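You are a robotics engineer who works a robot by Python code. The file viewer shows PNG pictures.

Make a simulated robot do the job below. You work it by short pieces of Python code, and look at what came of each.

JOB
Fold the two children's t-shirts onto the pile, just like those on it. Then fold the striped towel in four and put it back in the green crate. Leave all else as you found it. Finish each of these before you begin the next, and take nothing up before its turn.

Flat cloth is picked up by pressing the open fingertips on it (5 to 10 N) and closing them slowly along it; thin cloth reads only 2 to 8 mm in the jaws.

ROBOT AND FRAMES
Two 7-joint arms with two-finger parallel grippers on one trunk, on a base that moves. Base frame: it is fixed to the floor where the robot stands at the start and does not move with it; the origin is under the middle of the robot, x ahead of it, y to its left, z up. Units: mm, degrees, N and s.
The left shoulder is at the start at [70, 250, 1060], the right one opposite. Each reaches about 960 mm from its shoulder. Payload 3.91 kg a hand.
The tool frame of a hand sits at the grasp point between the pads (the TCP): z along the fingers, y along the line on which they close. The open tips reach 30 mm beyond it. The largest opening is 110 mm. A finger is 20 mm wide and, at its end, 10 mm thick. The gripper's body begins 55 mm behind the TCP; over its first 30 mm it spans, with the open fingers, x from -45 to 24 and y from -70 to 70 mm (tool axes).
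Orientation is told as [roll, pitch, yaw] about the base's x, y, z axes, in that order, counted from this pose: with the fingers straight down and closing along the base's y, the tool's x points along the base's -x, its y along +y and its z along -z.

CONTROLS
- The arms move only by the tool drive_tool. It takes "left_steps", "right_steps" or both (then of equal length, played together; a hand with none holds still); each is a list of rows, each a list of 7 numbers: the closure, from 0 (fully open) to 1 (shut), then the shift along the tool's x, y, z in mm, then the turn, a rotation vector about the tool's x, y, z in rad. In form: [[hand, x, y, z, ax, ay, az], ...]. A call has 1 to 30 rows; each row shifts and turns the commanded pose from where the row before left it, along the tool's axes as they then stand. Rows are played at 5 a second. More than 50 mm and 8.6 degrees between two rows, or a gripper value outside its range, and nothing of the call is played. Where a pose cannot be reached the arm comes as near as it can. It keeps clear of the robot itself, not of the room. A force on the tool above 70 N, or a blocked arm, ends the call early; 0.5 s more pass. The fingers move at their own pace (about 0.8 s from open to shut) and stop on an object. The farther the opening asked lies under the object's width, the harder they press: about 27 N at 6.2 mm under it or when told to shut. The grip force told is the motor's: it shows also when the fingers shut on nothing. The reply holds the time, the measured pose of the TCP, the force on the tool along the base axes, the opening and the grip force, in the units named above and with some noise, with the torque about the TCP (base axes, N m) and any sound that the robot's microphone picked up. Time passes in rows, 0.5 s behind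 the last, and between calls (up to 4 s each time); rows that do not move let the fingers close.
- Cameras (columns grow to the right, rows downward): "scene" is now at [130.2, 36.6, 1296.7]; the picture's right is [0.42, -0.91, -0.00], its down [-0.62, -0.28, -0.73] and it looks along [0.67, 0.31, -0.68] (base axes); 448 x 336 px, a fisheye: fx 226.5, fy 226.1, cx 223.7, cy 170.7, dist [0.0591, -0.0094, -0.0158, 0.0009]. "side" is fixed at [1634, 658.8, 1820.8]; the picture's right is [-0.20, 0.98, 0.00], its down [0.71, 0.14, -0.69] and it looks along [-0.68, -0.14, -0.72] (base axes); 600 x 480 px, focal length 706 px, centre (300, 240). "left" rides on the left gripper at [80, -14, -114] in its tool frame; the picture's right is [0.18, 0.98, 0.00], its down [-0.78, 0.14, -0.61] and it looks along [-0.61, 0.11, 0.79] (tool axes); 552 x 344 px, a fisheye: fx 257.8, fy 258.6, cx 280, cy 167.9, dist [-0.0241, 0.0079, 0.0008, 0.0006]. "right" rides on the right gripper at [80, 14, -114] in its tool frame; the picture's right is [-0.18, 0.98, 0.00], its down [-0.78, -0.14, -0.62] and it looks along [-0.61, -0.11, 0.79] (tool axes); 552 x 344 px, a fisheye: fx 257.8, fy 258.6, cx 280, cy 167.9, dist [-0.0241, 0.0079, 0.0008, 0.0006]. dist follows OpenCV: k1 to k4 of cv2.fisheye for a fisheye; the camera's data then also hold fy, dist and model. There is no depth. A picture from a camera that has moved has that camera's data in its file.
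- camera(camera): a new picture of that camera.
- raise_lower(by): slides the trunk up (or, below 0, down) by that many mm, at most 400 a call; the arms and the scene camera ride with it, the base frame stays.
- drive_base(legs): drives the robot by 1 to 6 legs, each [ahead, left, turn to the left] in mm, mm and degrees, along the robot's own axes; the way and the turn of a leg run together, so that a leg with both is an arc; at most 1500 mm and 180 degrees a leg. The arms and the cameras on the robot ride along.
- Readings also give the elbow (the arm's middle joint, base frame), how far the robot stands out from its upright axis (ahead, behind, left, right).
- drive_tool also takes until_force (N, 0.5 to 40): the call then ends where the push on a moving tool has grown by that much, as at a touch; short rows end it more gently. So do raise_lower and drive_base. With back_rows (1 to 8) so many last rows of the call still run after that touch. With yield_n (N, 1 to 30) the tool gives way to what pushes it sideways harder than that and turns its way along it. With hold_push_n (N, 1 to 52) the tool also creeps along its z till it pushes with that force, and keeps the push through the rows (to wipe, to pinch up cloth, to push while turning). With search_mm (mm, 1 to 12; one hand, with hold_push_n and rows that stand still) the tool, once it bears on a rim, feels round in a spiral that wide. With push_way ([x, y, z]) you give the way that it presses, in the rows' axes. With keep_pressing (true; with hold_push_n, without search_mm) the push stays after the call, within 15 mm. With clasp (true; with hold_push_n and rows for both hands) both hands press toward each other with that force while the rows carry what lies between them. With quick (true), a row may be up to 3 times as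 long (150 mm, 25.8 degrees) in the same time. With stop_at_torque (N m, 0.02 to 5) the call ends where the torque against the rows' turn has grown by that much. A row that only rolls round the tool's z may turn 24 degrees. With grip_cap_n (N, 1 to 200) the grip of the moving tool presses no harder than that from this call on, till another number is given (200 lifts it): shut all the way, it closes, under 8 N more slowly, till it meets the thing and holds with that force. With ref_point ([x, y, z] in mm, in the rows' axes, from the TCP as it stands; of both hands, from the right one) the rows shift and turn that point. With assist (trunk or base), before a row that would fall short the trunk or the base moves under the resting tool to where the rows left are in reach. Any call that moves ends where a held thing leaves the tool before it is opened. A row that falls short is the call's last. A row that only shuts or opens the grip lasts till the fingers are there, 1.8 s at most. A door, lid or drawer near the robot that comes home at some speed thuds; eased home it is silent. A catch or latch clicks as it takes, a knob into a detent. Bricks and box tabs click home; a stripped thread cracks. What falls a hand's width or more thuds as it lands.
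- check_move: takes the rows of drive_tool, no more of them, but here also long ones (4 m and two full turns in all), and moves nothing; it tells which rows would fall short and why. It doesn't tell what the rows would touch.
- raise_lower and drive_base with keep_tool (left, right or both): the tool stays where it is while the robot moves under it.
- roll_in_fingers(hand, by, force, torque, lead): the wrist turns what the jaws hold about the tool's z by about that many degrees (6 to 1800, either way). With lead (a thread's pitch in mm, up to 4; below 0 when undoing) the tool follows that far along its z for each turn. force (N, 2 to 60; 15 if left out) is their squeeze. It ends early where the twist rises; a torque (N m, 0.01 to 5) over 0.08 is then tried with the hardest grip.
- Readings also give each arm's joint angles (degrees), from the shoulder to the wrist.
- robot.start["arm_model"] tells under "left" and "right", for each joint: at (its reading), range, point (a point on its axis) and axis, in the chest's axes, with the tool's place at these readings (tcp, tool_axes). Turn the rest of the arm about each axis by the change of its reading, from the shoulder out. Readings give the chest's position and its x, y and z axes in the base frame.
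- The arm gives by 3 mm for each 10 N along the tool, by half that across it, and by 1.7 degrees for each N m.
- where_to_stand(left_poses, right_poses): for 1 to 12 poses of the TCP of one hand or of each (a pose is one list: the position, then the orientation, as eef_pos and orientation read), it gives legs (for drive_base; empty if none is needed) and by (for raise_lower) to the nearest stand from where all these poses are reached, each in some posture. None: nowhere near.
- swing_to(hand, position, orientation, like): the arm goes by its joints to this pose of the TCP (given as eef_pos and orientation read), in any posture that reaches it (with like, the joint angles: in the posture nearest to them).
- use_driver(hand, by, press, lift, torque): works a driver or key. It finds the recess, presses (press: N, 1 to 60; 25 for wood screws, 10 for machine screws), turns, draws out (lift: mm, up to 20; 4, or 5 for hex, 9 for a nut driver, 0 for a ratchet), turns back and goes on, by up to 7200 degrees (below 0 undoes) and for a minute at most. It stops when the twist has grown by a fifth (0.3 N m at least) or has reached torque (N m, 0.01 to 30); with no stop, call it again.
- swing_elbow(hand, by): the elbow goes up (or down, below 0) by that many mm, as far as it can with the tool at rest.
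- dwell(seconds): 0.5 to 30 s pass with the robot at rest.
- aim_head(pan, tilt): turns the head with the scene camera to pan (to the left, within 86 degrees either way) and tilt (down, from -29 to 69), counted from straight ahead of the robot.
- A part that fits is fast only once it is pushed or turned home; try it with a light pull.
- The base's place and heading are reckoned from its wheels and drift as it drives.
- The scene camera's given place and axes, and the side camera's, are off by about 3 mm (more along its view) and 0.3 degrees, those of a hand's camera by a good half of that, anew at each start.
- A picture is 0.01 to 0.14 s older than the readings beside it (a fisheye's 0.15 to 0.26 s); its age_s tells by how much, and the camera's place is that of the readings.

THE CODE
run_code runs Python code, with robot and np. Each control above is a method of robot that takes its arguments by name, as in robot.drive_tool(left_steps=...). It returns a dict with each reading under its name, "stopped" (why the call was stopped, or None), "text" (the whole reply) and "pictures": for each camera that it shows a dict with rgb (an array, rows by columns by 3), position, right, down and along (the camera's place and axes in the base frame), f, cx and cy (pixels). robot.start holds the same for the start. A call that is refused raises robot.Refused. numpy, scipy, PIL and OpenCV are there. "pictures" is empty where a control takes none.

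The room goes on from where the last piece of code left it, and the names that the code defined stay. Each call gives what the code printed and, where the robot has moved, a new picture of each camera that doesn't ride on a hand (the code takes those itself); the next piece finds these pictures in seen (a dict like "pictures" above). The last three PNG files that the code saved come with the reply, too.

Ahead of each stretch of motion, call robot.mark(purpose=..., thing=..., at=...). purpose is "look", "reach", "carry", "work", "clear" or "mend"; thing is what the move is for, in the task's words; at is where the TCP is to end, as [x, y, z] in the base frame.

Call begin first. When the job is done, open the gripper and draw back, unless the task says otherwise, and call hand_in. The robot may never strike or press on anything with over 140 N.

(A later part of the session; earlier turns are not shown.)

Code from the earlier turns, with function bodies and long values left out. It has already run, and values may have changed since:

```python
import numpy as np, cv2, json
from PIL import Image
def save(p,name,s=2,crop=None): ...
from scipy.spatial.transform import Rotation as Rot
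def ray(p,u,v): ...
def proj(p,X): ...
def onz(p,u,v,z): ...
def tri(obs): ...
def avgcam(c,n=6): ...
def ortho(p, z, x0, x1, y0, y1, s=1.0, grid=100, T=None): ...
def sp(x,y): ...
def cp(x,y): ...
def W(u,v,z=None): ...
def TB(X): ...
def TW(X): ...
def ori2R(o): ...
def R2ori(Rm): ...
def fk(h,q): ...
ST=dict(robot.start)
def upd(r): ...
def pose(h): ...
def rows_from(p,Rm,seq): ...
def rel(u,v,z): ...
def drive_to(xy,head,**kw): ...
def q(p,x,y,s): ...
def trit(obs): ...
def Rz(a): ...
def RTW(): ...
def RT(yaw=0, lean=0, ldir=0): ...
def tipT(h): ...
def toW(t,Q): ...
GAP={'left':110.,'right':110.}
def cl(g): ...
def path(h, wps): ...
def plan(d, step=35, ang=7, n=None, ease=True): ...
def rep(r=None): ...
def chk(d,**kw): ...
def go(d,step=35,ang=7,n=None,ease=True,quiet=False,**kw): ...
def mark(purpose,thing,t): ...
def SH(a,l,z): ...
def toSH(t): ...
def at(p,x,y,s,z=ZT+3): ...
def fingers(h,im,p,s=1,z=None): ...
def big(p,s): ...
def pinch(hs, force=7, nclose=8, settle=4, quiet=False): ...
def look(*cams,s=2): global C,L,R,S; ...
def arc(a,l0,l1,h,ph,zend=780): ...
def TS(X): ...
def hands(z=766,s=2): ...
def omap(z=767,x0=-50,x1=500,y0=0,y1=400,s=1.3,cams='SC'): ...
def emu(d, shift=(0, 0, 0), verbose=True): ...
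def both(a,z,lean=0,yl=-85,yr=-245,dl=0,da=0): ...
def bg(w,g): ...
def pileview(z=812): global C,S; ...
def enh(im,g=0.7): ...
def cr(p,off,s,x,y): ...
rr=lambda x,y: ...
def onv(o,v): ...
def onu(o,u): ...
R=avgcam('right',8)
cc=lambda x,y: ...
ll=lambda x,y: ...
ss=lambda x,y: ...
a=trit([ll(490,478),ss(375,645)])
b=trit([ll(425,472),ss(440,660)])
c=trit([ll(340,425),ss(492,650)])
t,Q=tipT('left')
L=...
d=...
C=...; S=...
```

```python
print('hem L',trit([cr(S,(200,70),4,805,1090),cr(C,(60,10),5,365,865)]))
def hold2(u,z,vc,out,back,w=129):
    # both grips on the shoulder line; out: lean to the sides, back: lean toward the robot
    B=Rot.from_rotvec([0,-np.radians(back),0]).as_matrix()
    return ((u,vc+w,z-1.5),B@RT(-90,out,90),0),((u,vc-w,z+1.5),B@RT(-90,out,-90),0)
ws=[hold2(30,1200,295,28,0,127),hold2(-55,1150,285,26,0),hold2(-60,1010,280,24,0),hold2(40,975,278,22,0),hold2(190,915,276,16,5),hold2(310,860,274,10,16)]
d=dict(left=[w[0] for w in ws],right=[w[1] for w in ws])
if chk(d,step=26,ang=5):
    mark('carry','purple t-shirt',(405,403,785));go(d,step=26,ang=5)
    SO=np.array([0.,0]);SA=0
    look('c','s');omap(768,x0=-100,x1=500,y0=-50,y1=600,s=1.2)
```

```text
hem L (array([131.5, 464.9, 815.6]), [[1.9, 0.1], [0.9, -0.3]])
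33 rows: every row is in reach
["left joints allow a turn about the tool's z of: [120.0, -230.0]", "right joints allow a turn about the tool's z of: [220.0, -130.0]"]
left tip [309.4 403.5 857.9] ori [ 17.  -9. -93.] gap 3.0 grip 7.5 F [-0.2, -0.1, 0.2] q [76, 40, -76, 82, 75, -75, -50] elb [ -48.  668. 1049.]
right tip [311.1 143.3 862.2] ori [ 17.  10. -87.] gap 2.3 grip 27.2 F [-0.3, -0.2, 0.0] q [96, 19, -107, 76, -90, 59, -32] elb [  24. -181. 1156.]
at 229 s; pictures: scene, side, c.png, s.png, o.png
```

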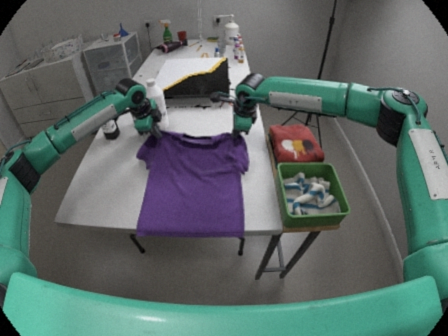

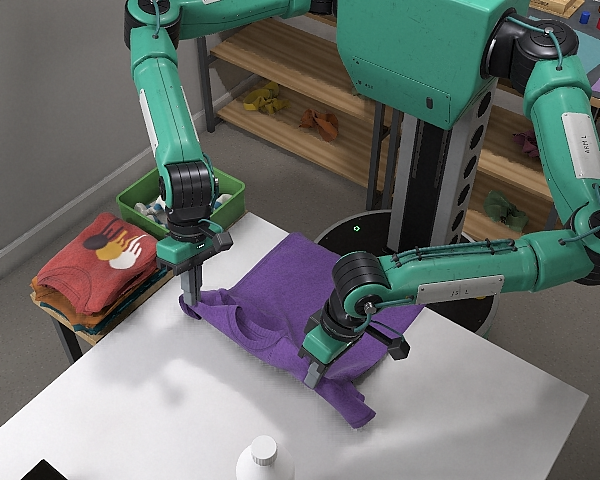

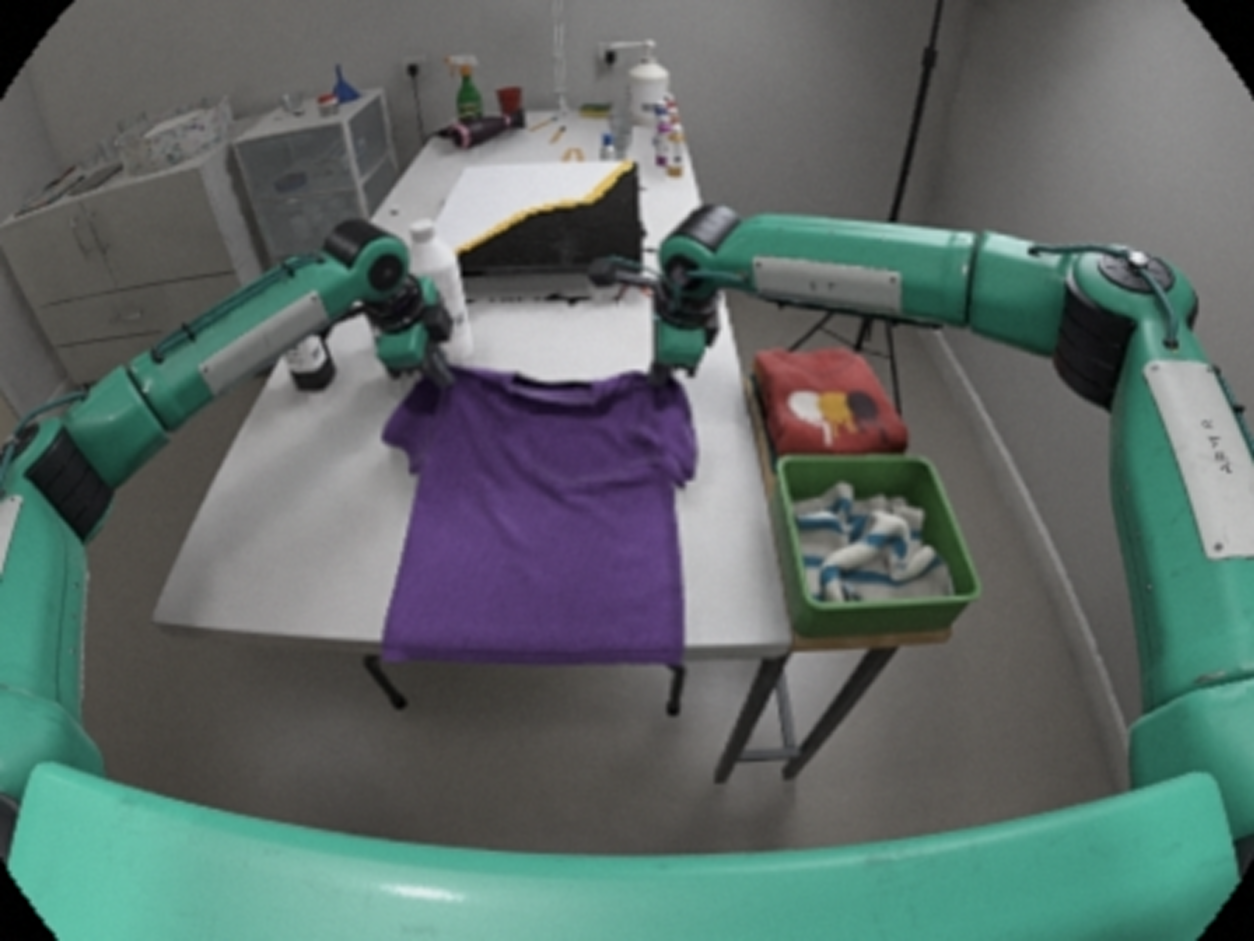

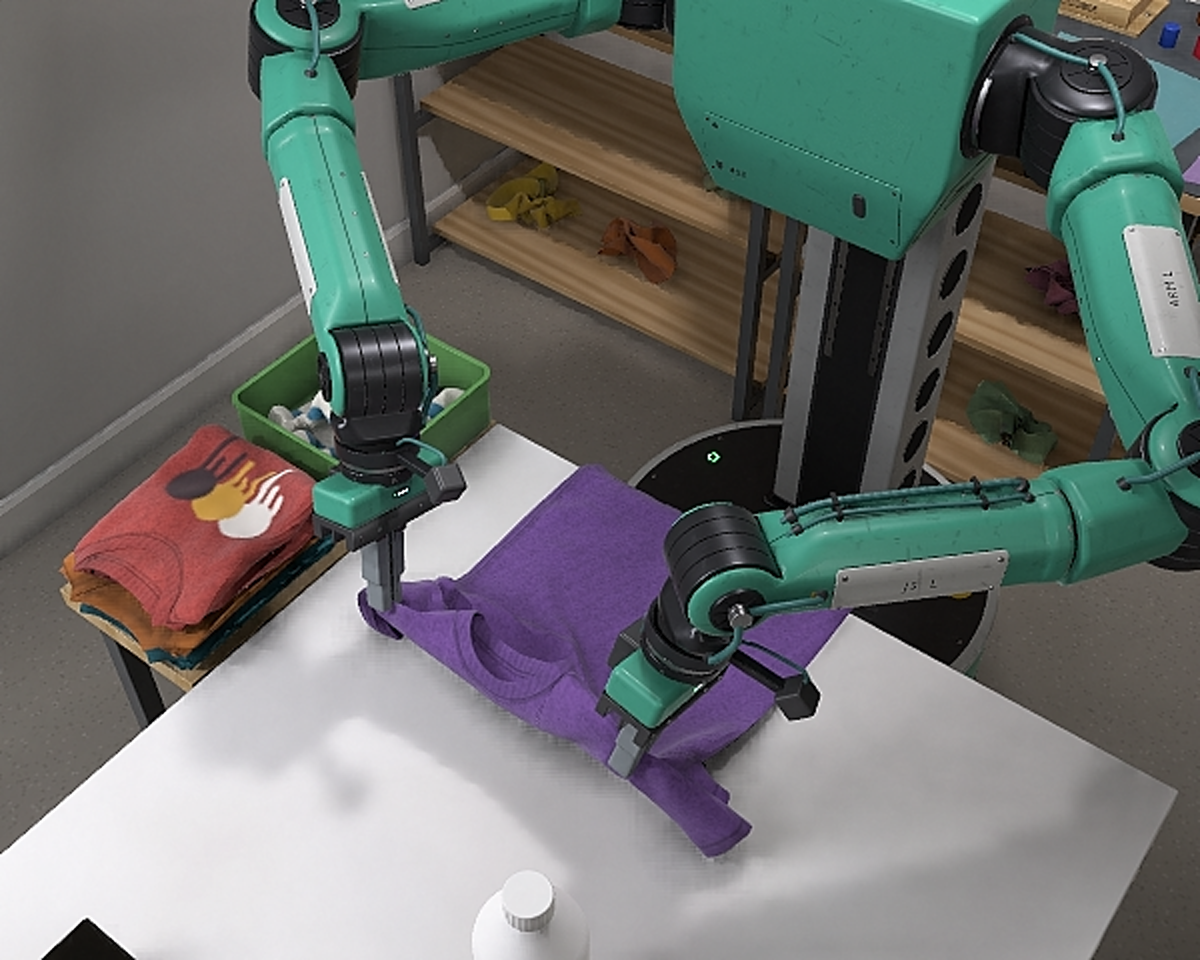

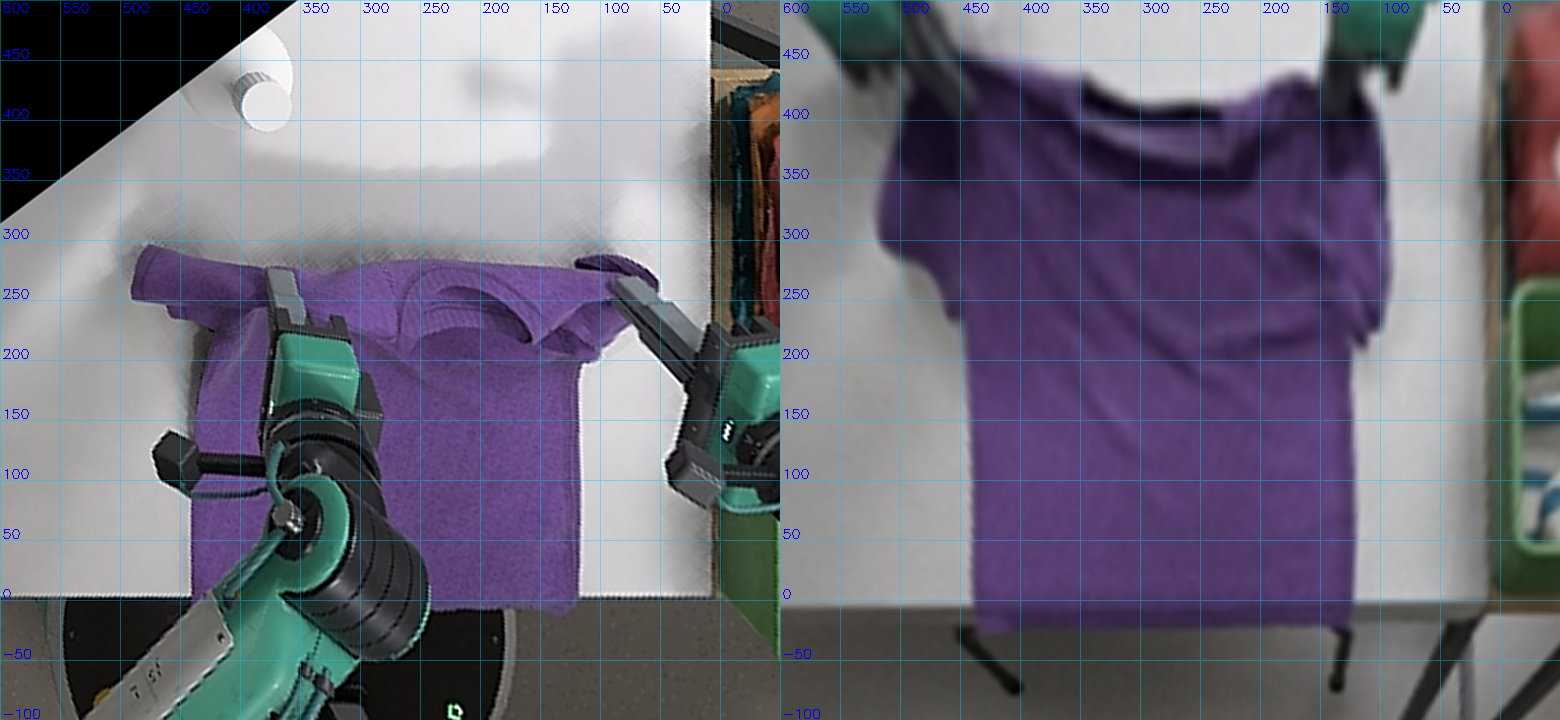

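```python
ws=[hold2(355,825,273,0,22,130),hold2(388,795,272,-5,27,131),hold2(402,780,272,-5,29,131)]
d=dict(left=[w[0] for w in ws],right=[w[1] for w in ws])
if chk(d,step=14,ang=4):
    go(d,step=14,ang=4)
    look('c','l','r','s');omap(768,x0=-100,x1=500,y0=-50,y1=600,s=1.2)
```

```text
10 rows: every row is in reach
["left joints allow a turn about the tool's z of: [130.0, -270.0]", "right joints allow a turn about the tool's z of: [210.0, -140.0]"]
left tip [401.6 403.  778. ] ori [ 29.   4. -88.] gap 3.0 grip 7.6 F [-0.7, -0.5, 0.5] q [74, 27, -83, 65, 53, -65, -44] elb [ -10.  593. 1021.]
right tip [401.4 140.4 780.4] ori [ 29.  -5. -92.] gap 2.3 grip 27.3 F [-0.3, -0.1, 0.4] q [89, 4, -116, 54, -104, 55, -28] elb [  40.  -80. 1107.]
at 232 s; pictures: scene, side, r.png, s.png, o.png
```

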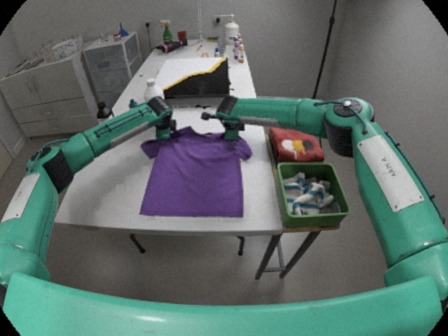

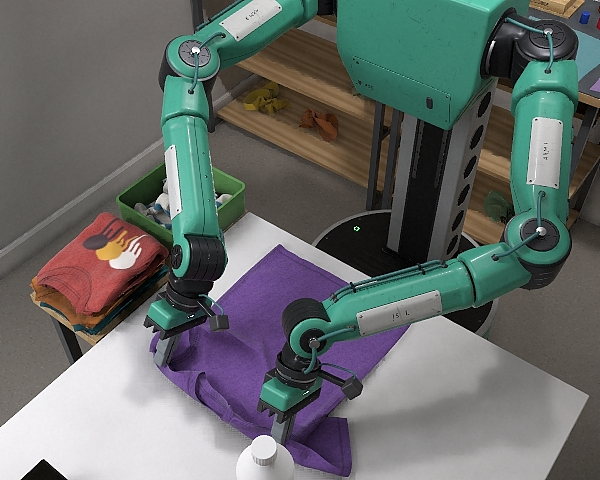

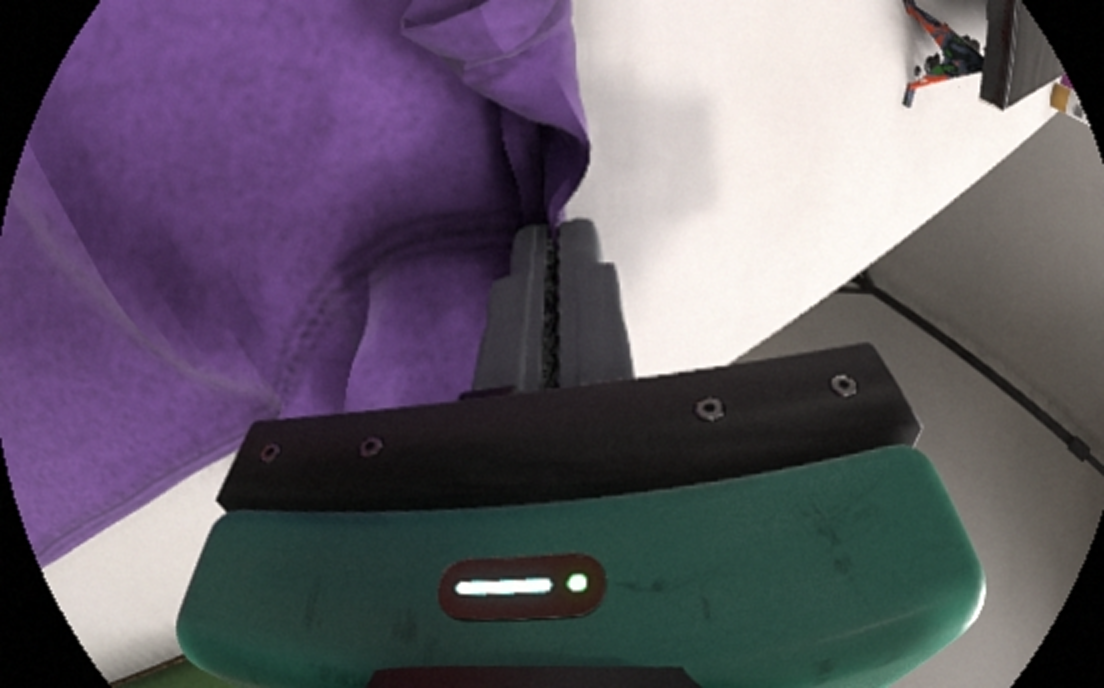

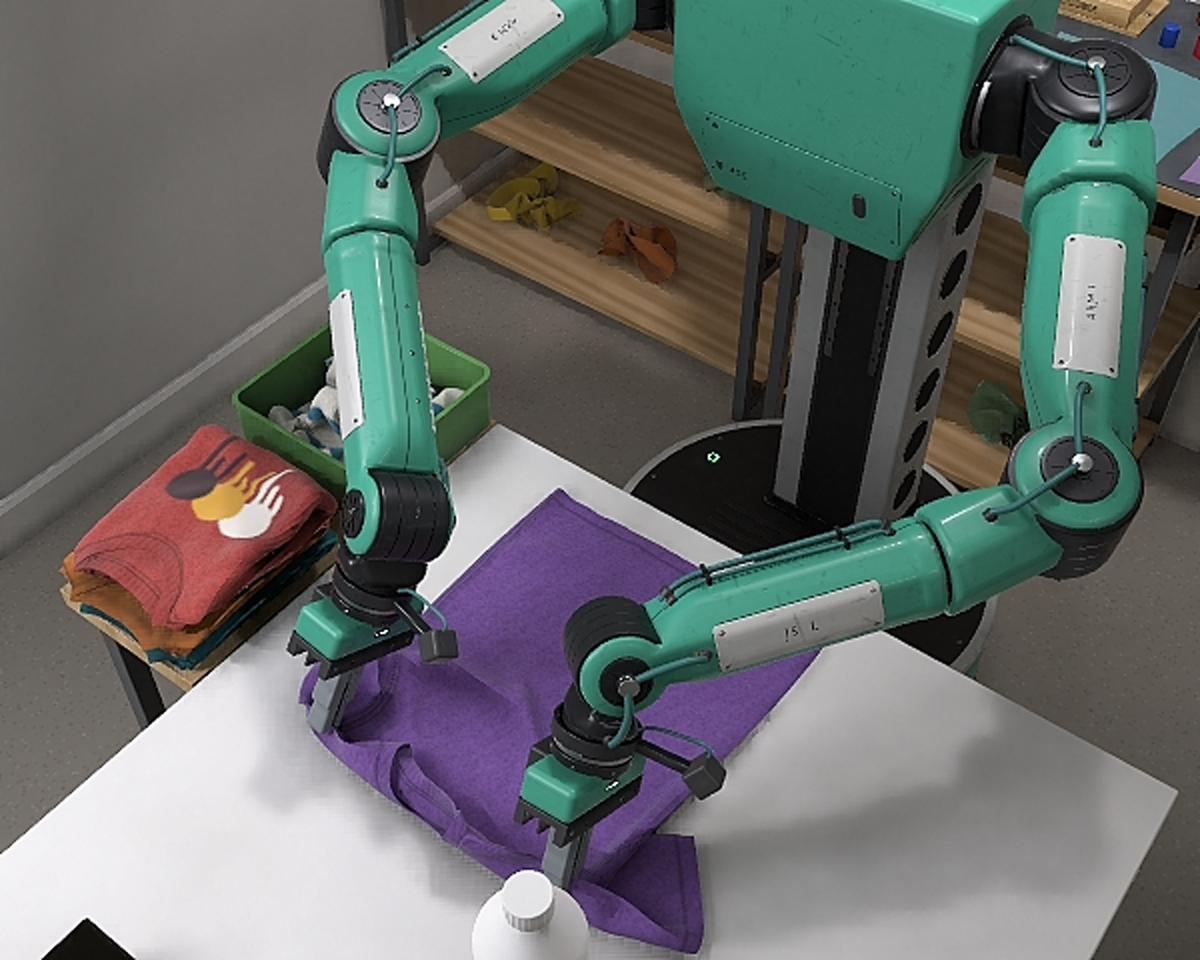

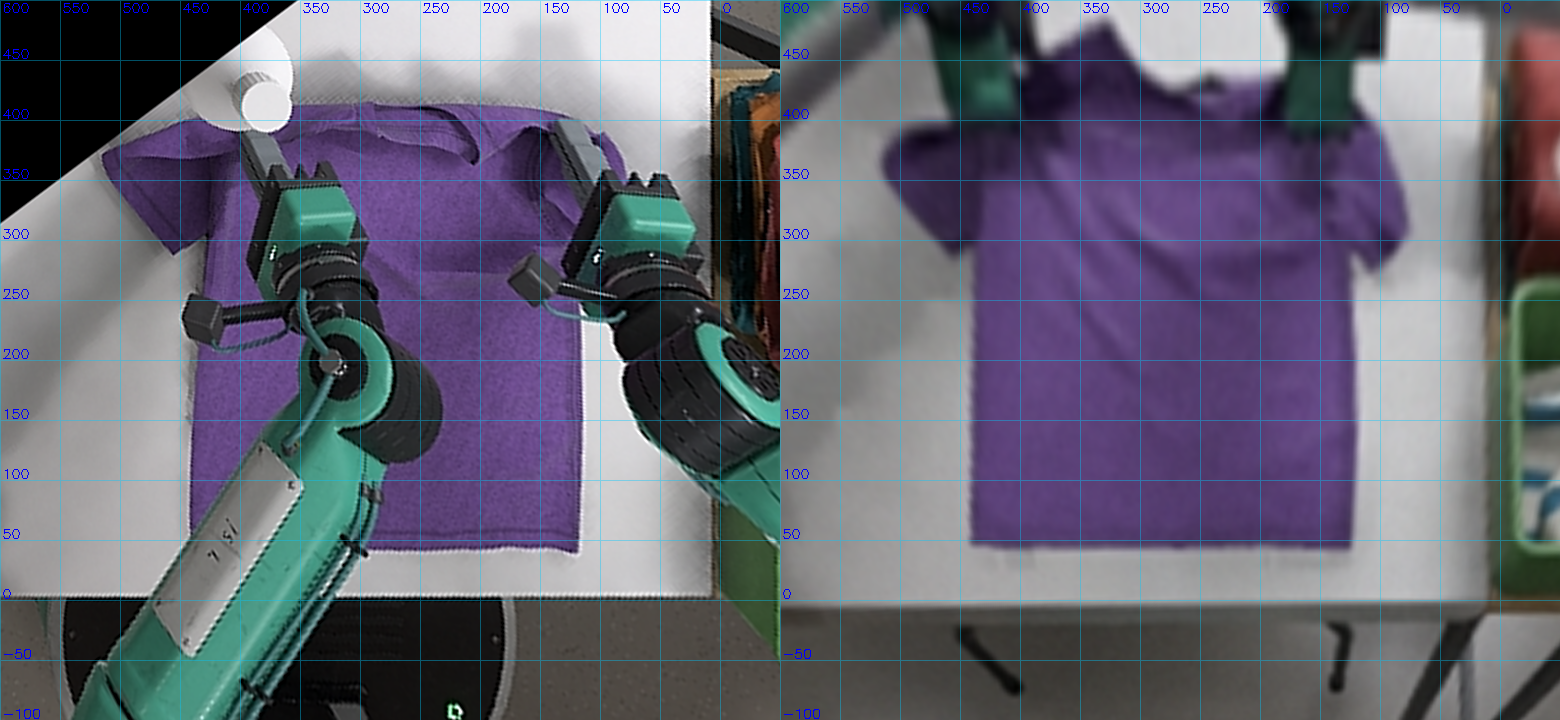

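```python
def g2(w,g): return (w[0][0],w[0][1],g),(w[1][0],w[1][1],g)
ws=[g2(hold2(405,785,272,-5,30,131),24),g2(hold2(400,825,272,-3,28,135),26)]
d=dict(left=[w[0] for w in ws]+[((320,470,880),RT(-70,12,160),40)],right=[w[1] for w in ws]+[((330,80,890),RT(-70,12,200),40)])
if chk(d,step=20,ang=6):
    mark('clear','purple t-shirt',(320,470,880));go(d,step=20,ang=6)
    look('c','l','r','s');omap(768,x0=0,x1=520,y0=0,y1=570,s=1.4)
```

```text
10 rows: every row is in reach
["left joints allow a turn about the tool's z of: [130.0, -210.0]", "right joints allow a turn about the tool's z of: [240.0, -110.0]"]
left tip [319.2 468.9 880.2] ori [ 10.  -8. -70.] gap 39.1 grip 0.0 F [-0.1, -0.3, 0.2] q [79, 40, -74, 76, 76, -84, -36] elb [ -48.  672. 1064.]
right tip [329.7  80.6 889.5] ori [ 12.  -0. -70.] gap 39.1 grip 0.1 F [0.0, -0.4, 0.6] q [98, 20, -107, 69, -83, 69, -61] elb [  20. -189. 1172.]
at 234 s; pictures: scene, side, r.png, s.png, o.png
```

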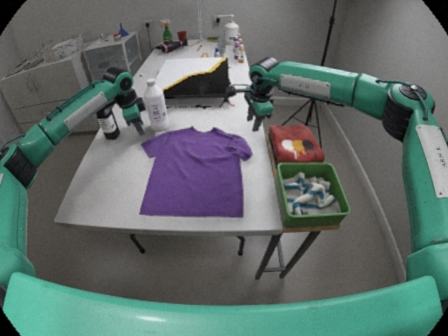

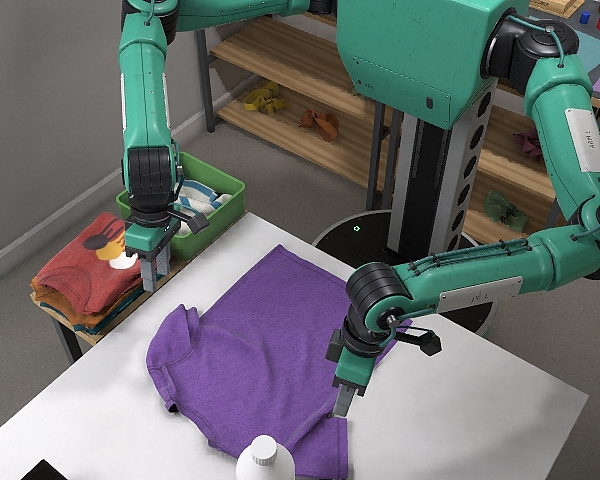

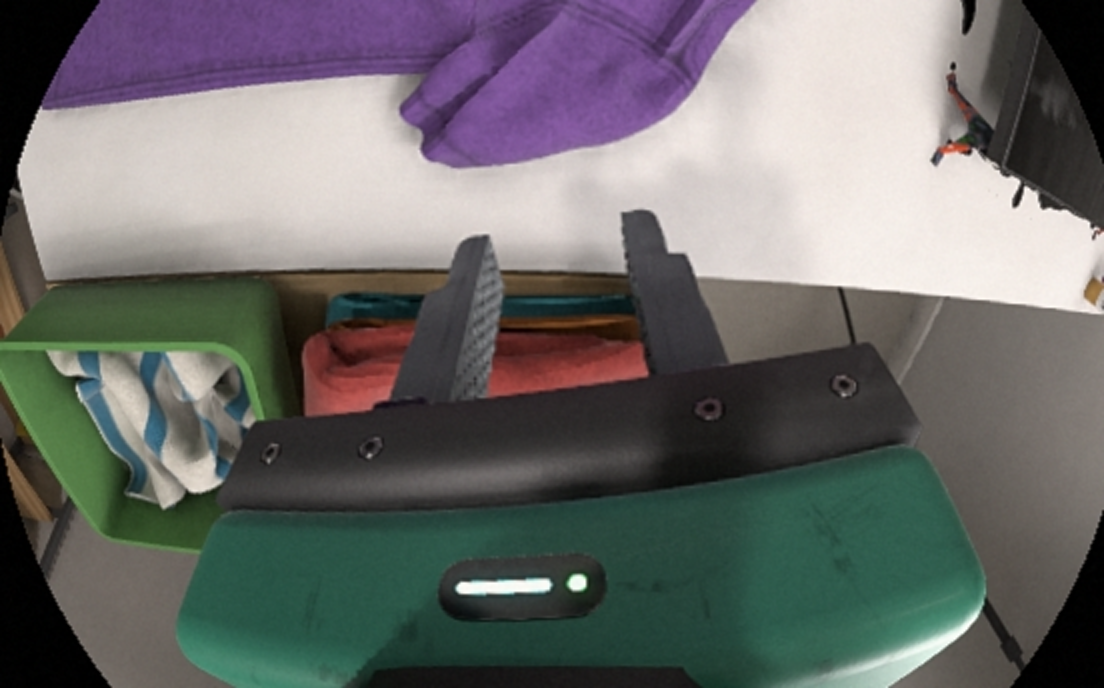

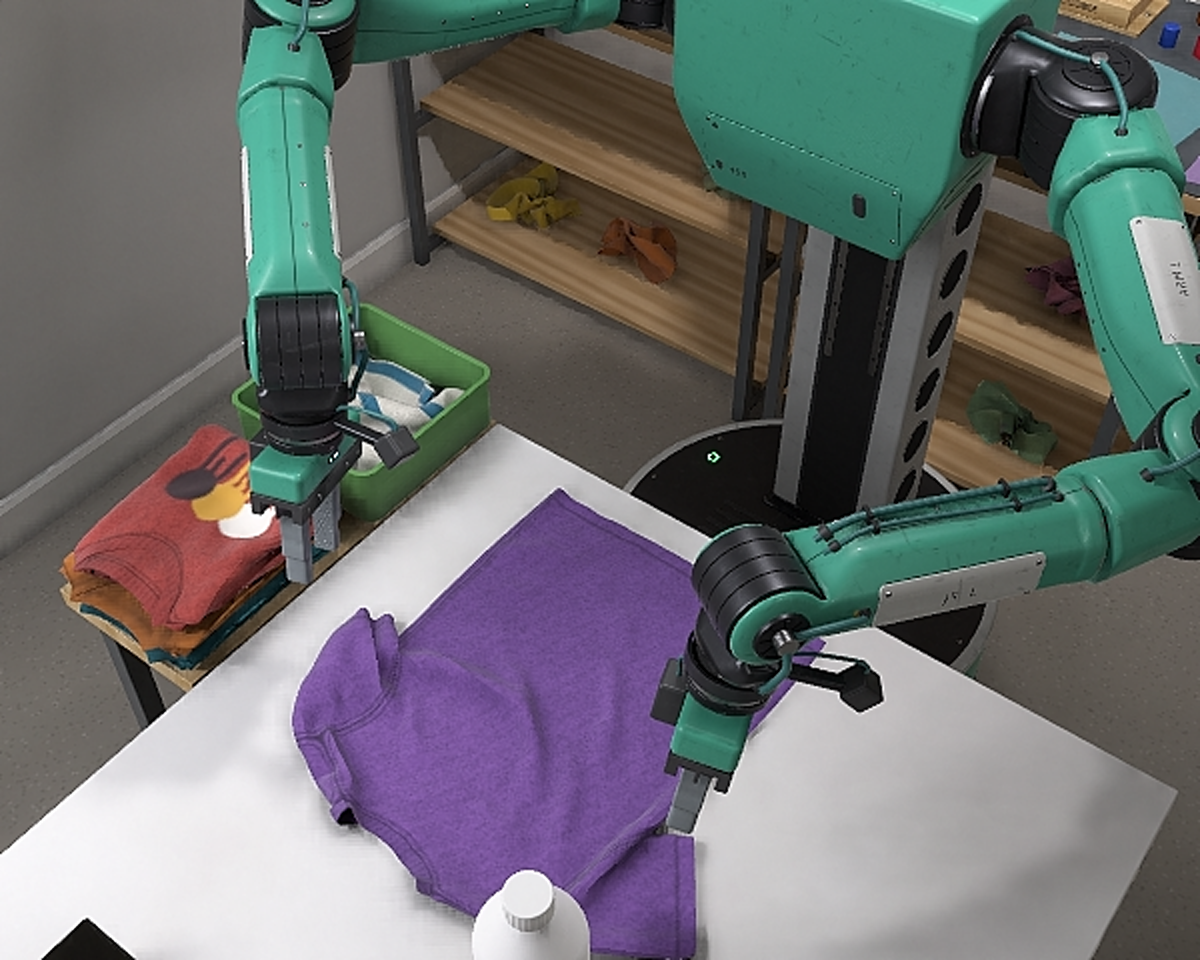

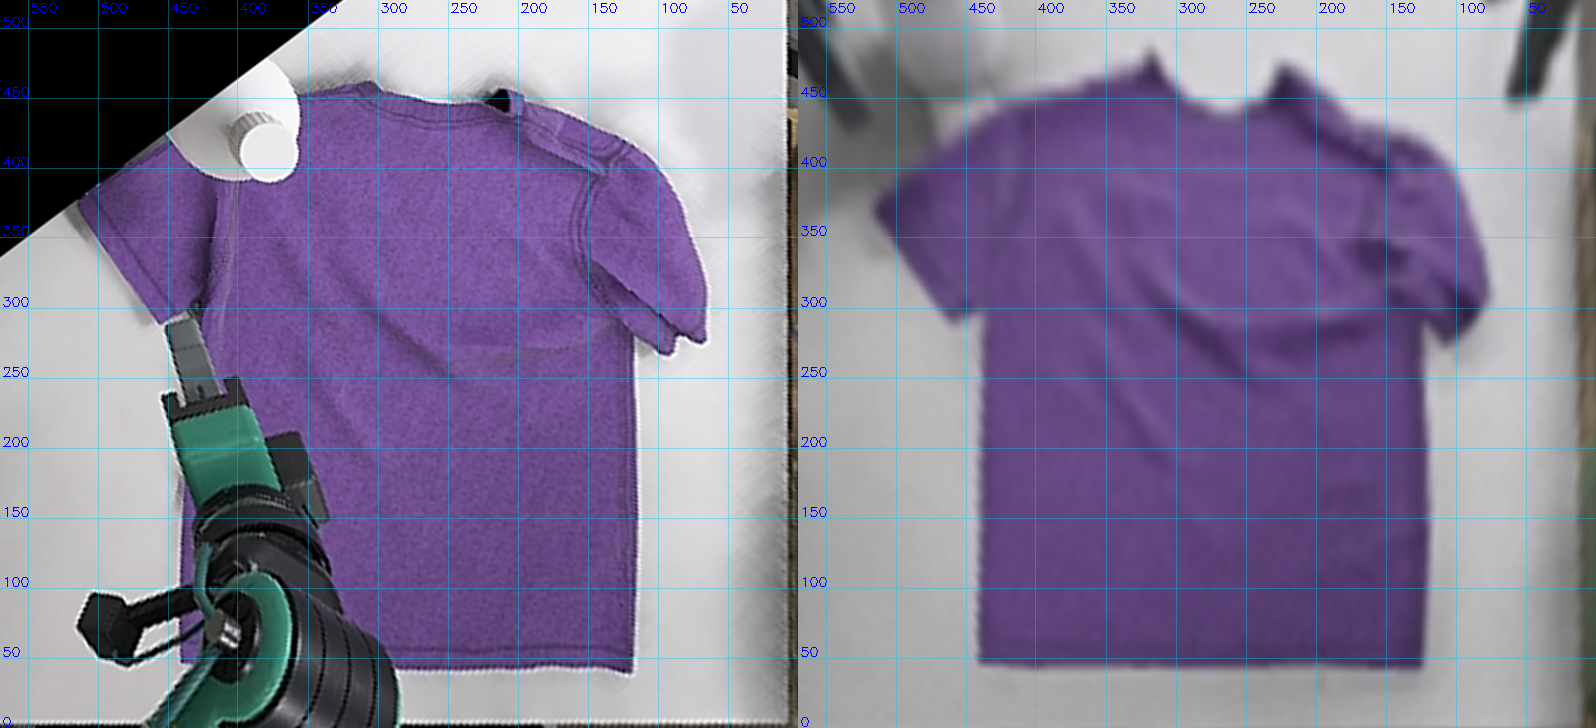

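```python
import inspect
look('c','s','l','r')
omap(z=767,x0=-20,x1=540,y0=-20,y1=600,s=1.3,cams='SC')
save(S,'s.png',2)
Image.fromarray(np.hstack([enh(big(L,1.5) if False else L['rgb']),enh(R['rgb'])])).resize((2208,688),Image.BICUBIC).save('h.png')
rep()
```

```text
left tip [319.2 468.9 880.2] ori [ 10.  -8. -70.] gap 39.1 grip 0.0 F [-0.1, -0.3, 0.2] q [79, 40, -74, 76, 76, -84, -36] elb [ -48.  672. 1064.]
right tip [329.7  80.6 889.5] ori [ 12.  -0. -70.] gap 39.1 grip 0.1 F [0.0, -0.4, 0.6] q [98, 20, -107, 69, -83, 69, -61] elb [  20. -189. 1172.]
at 234 s; pictures: r.png, o.png, s.png
```

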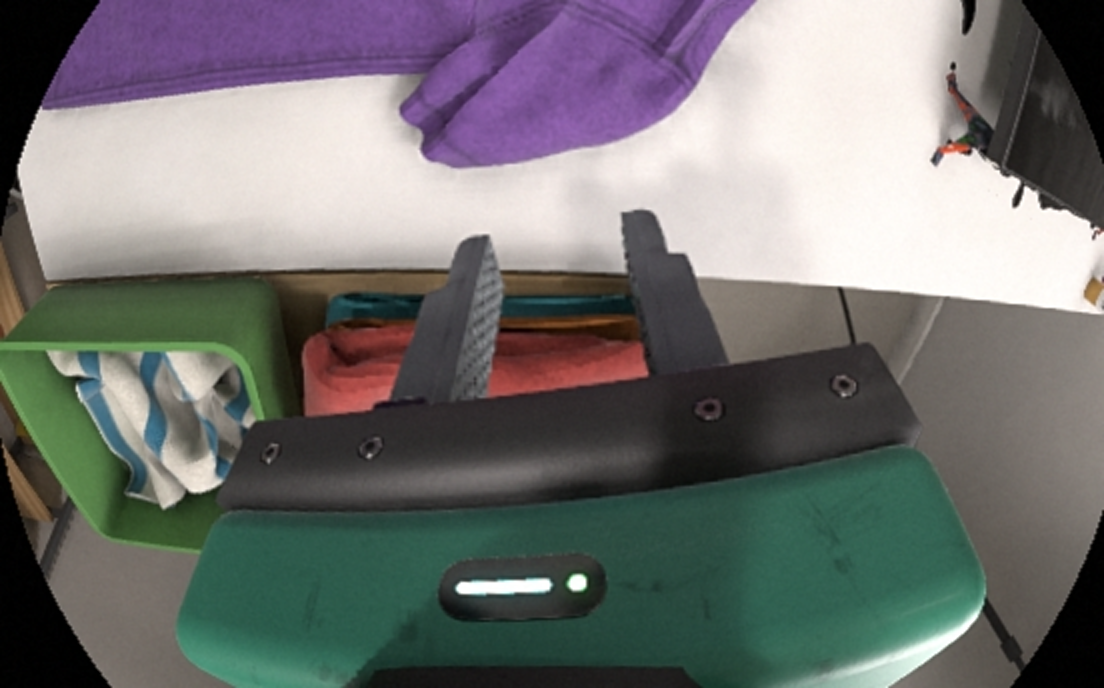

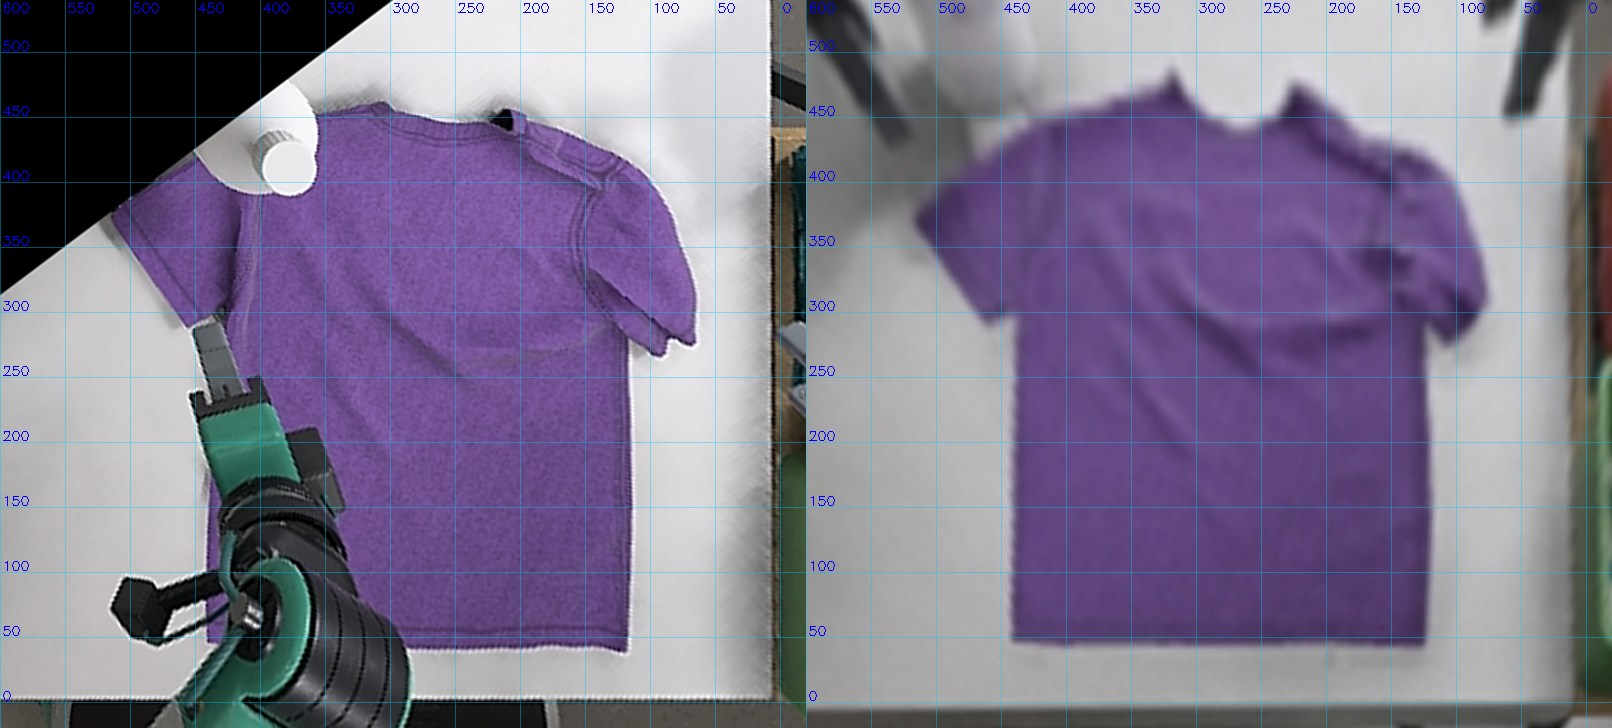

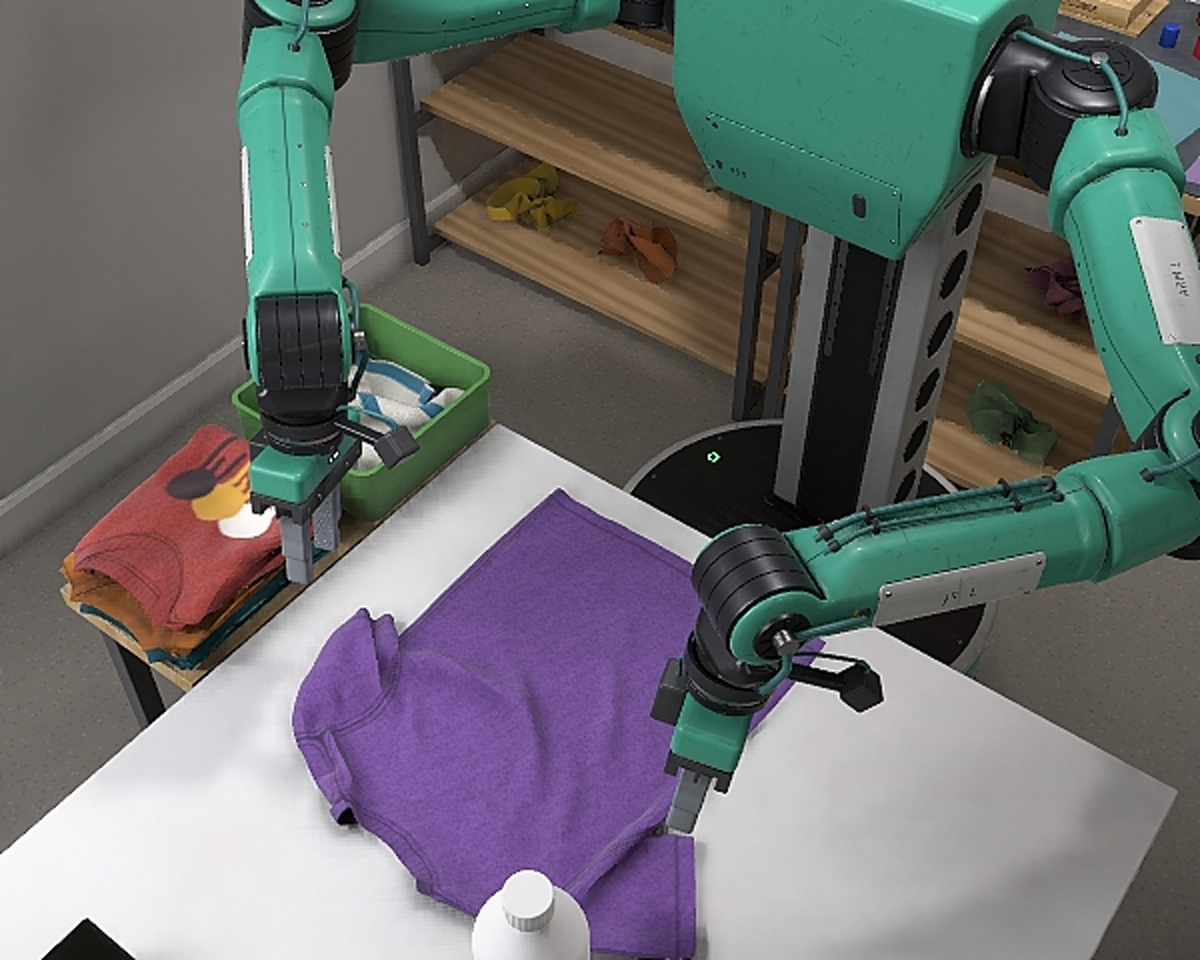

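```python
save(enh(S['rgb'],.6),'a.png',7,crop=(130,280,280,460))
save(enh(R['rgb'],.6),'b.png',4,crop=(120,0,440,130))
save(enh(L['rgb'],.6),'c.png',2.5)
```

```text
at 234 s; pictures: a.png, b.png, c.png
```

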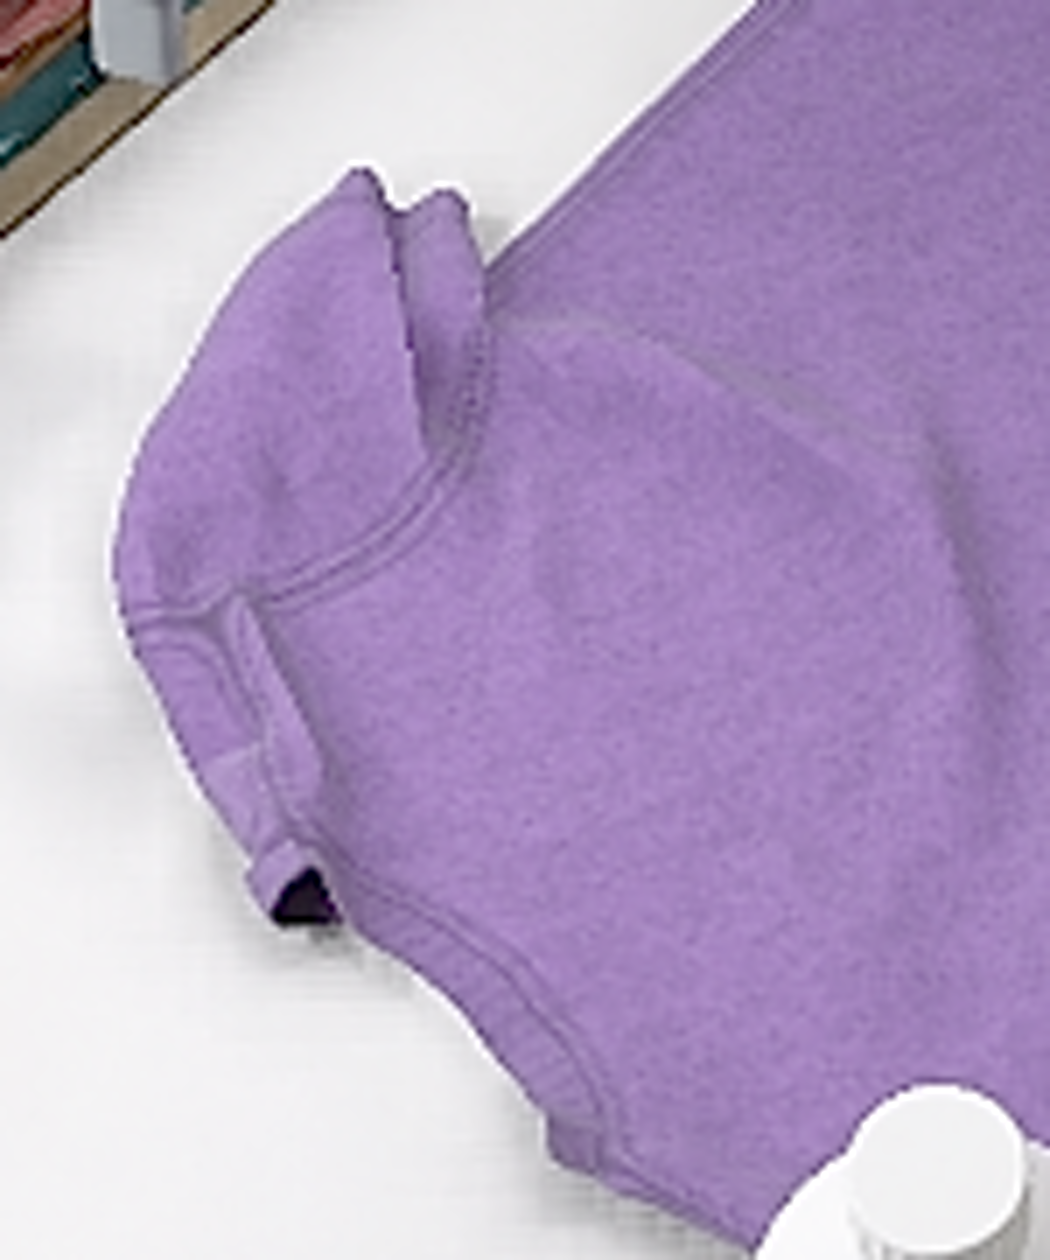

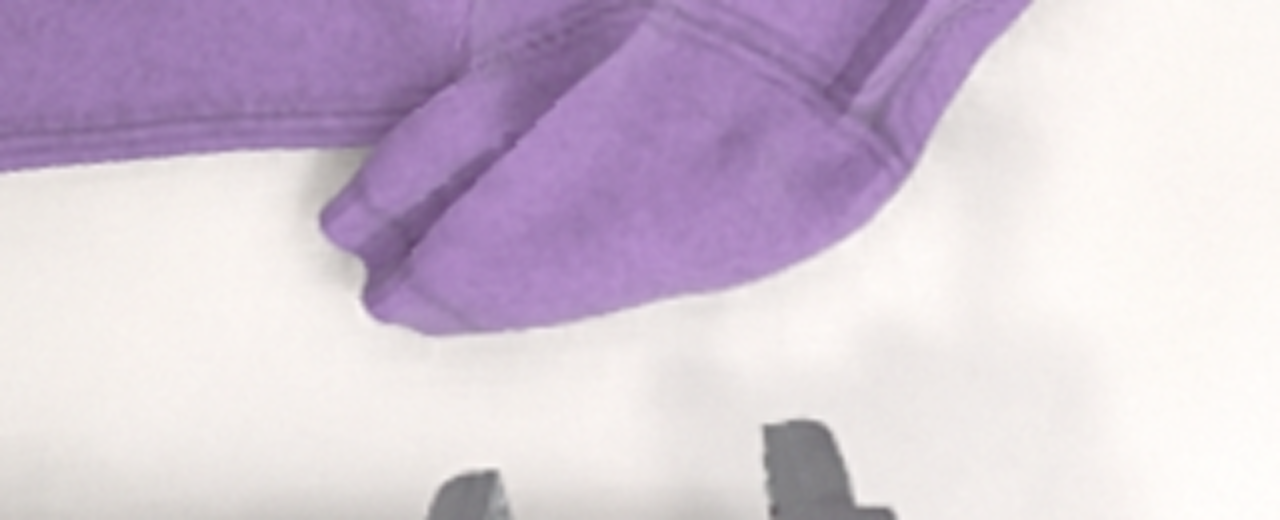

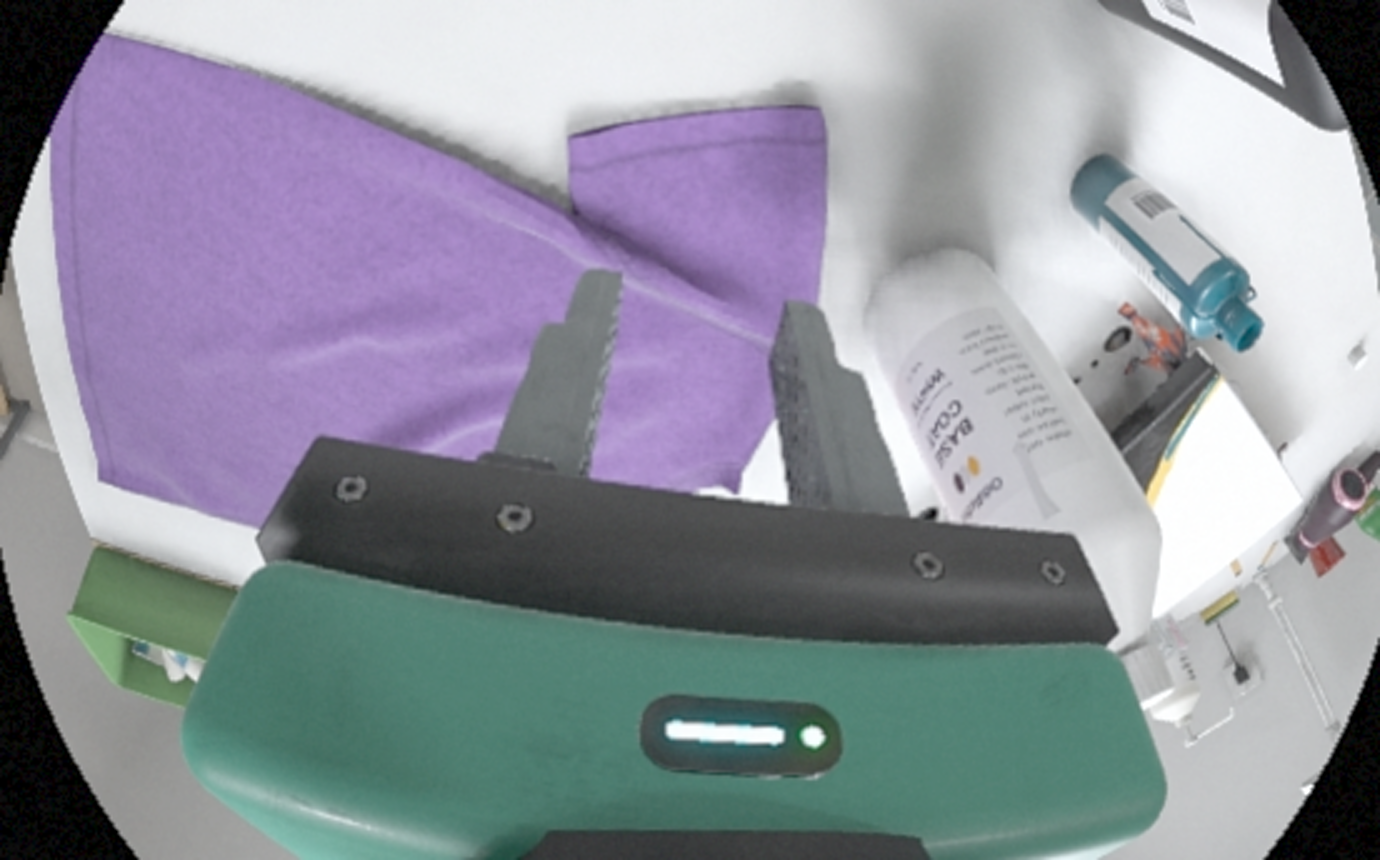

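```python
A=lambda x,y:cr(S,(130,280),7,x,y); B=lambda x,y:cr(R,(120,0),4,x,y)
for a,b in [((360,172),(366,298)),((455,192),(323,220)),((240,590),(850,115)),((128,620),(908,168)),((425,458),(655,5))]:
    print(trit([A(*a),B(*b)]))
for x,y in [(430,333),(600,318),(750,283)]:
    print([TB(onz(*B(x,y),z)).round() for z in (768,778)])
for x,y in [(822,108),(570,135),(575,213),(820,300),(105,35),(100,480)]:
    print('L',at(L,x,y,2.5,766))
print('S tip',at(S,697,955,2,766),at(S,694,838,2,766),at(S,560,490,2,766),at(S,825,641,2,766))
print(ST['robot x, y, heading'],TB(np.r_[ST['robot x, y, heading'][:2],0]),ST['trunk travel left (down, up)'])
```

```text
(array([284.3,  82.7, 786.3]), [[1.7, 0.1], [1.8, 2.7]])
(array([271.3, 102.1, 779.9]), [[0.9, -0.1], [1.1, 1.3]])
(array([397.6, 145.4, 780.1]), [[0.6, 0.1], [0.5, 0.9]])
(array([419.4, 132.1, 779.5]), [[2.4, 0.6], [1.5, 3.6]])
(array([342.8, 161.7, 789. ]), [[1.9, -0.1], [2.1, 2.8]])
[array([299.,  72., 768.]), array([299.,  75., 778.])]
[array([344.,  79., 768.]), array([342.,  82., 778.])]
[array([384.,  94., 768.]), array([380.,  96., 778.])]
L [367.4 517.1 766. ]
L [284.7 459.7 766. ]
L [301.7 428.3 766. ]
L [426.9 437.1 766. ]
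L [ 70.  442.1 766. ]
L [ 35.3 113.1 766. ]
S tip [370.7 516.3 766. ] [287.5 456.7 766. ] [ 39.7 121.  766. ] [ 44.1 438.8 766. ]
[264.2, 670.6, -25.3] [-427.6643207   178.40523759    0.        ] [-556.0, 384.0]
at 234 s; pictures: none, as the robot has not moved
```

```python
d=dict(left=[((362,492,772),RT(0,8,180),28),((364,502,788),RT(0,8,180),0),((364,502,788),RT(0,8,180),0),((362,365,870),RT(0,12,-110),0),((364,245,782),RT(0,25,-90),0)],
       right=[((312,88,772),RT(-15,8,180),36),((362,55,790),RT(30,8,180),0),((58,420,770),RT(0,10,-120),28),((58,365,800),RT(0,25,-90),0),((58,315,782),RT(0,50,-90),0)])
for sh in [(0,0,0),(60,60,0),(120,80,-30),(170,90,-60)]:
    emu(d,sh)
d2=dict(right=[((364,60,772),RT(0,8,180),28),((362,195,870),RT(0,12,110),0),((364,315,782),RT(0,25,90),0)],
       left=[((58,140,770),RT(0,10,120),28),((58,195,800),RT(0,25,90),0),((58,245,782),RT(0,50,90),0)])
for sh in [(0,0,0),(60,60,0),(120,80,-30),(170,90,-60)]:
    emu(d2,sh)
```

```text
(0, 0, 0) left hand would fall short: row 5 (row 5: the arm is stretched; short by 25.0 mm and 2.0 degrees; no clear posture reaches the last pose from here; it does with the base 71.0 mm ahead and -71.0 to the left; it does with the tool turned by [-12.0, -25.0, -13.0] degrees about the base axes; with assist the robot looks for a place from which the rows are in reach)
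(60, 60, 0) every row is in reach
(120, 80, -30) every row is in reach
(170, 90, -60) every row is in reach
(0, 0, 0) right hand would fall short: row 3 (row 3: joint 2, 4 at its end (1 is at the shoulder); short by 153.0 mm and 14.0 degrees; no clear posture reaches the last pose from here; it does with the base 141.0 mm ahead and 141.0 to the left; with assist the robot looks for a place from which the rows are in reach)
(60, 60, 0) right hand would fall short: row 3 (row 3: joint 2 at its end (1 is at the shoulder); short by 34.0 mm and 3.0 degrees; no clear posture reaches the last pose from here; it does with the base 100.0 mm ahead and 0.0 to the left; it does with the tool turned by [11.0, -26.0, 9.0] degrees about the base axes; with assist the robot looks for a place from which the rows are in reach)
(120, 80, -30) every row is in reach
(170, 90, -60) every row is in reach
at 234 s; pictures: scene, side
```

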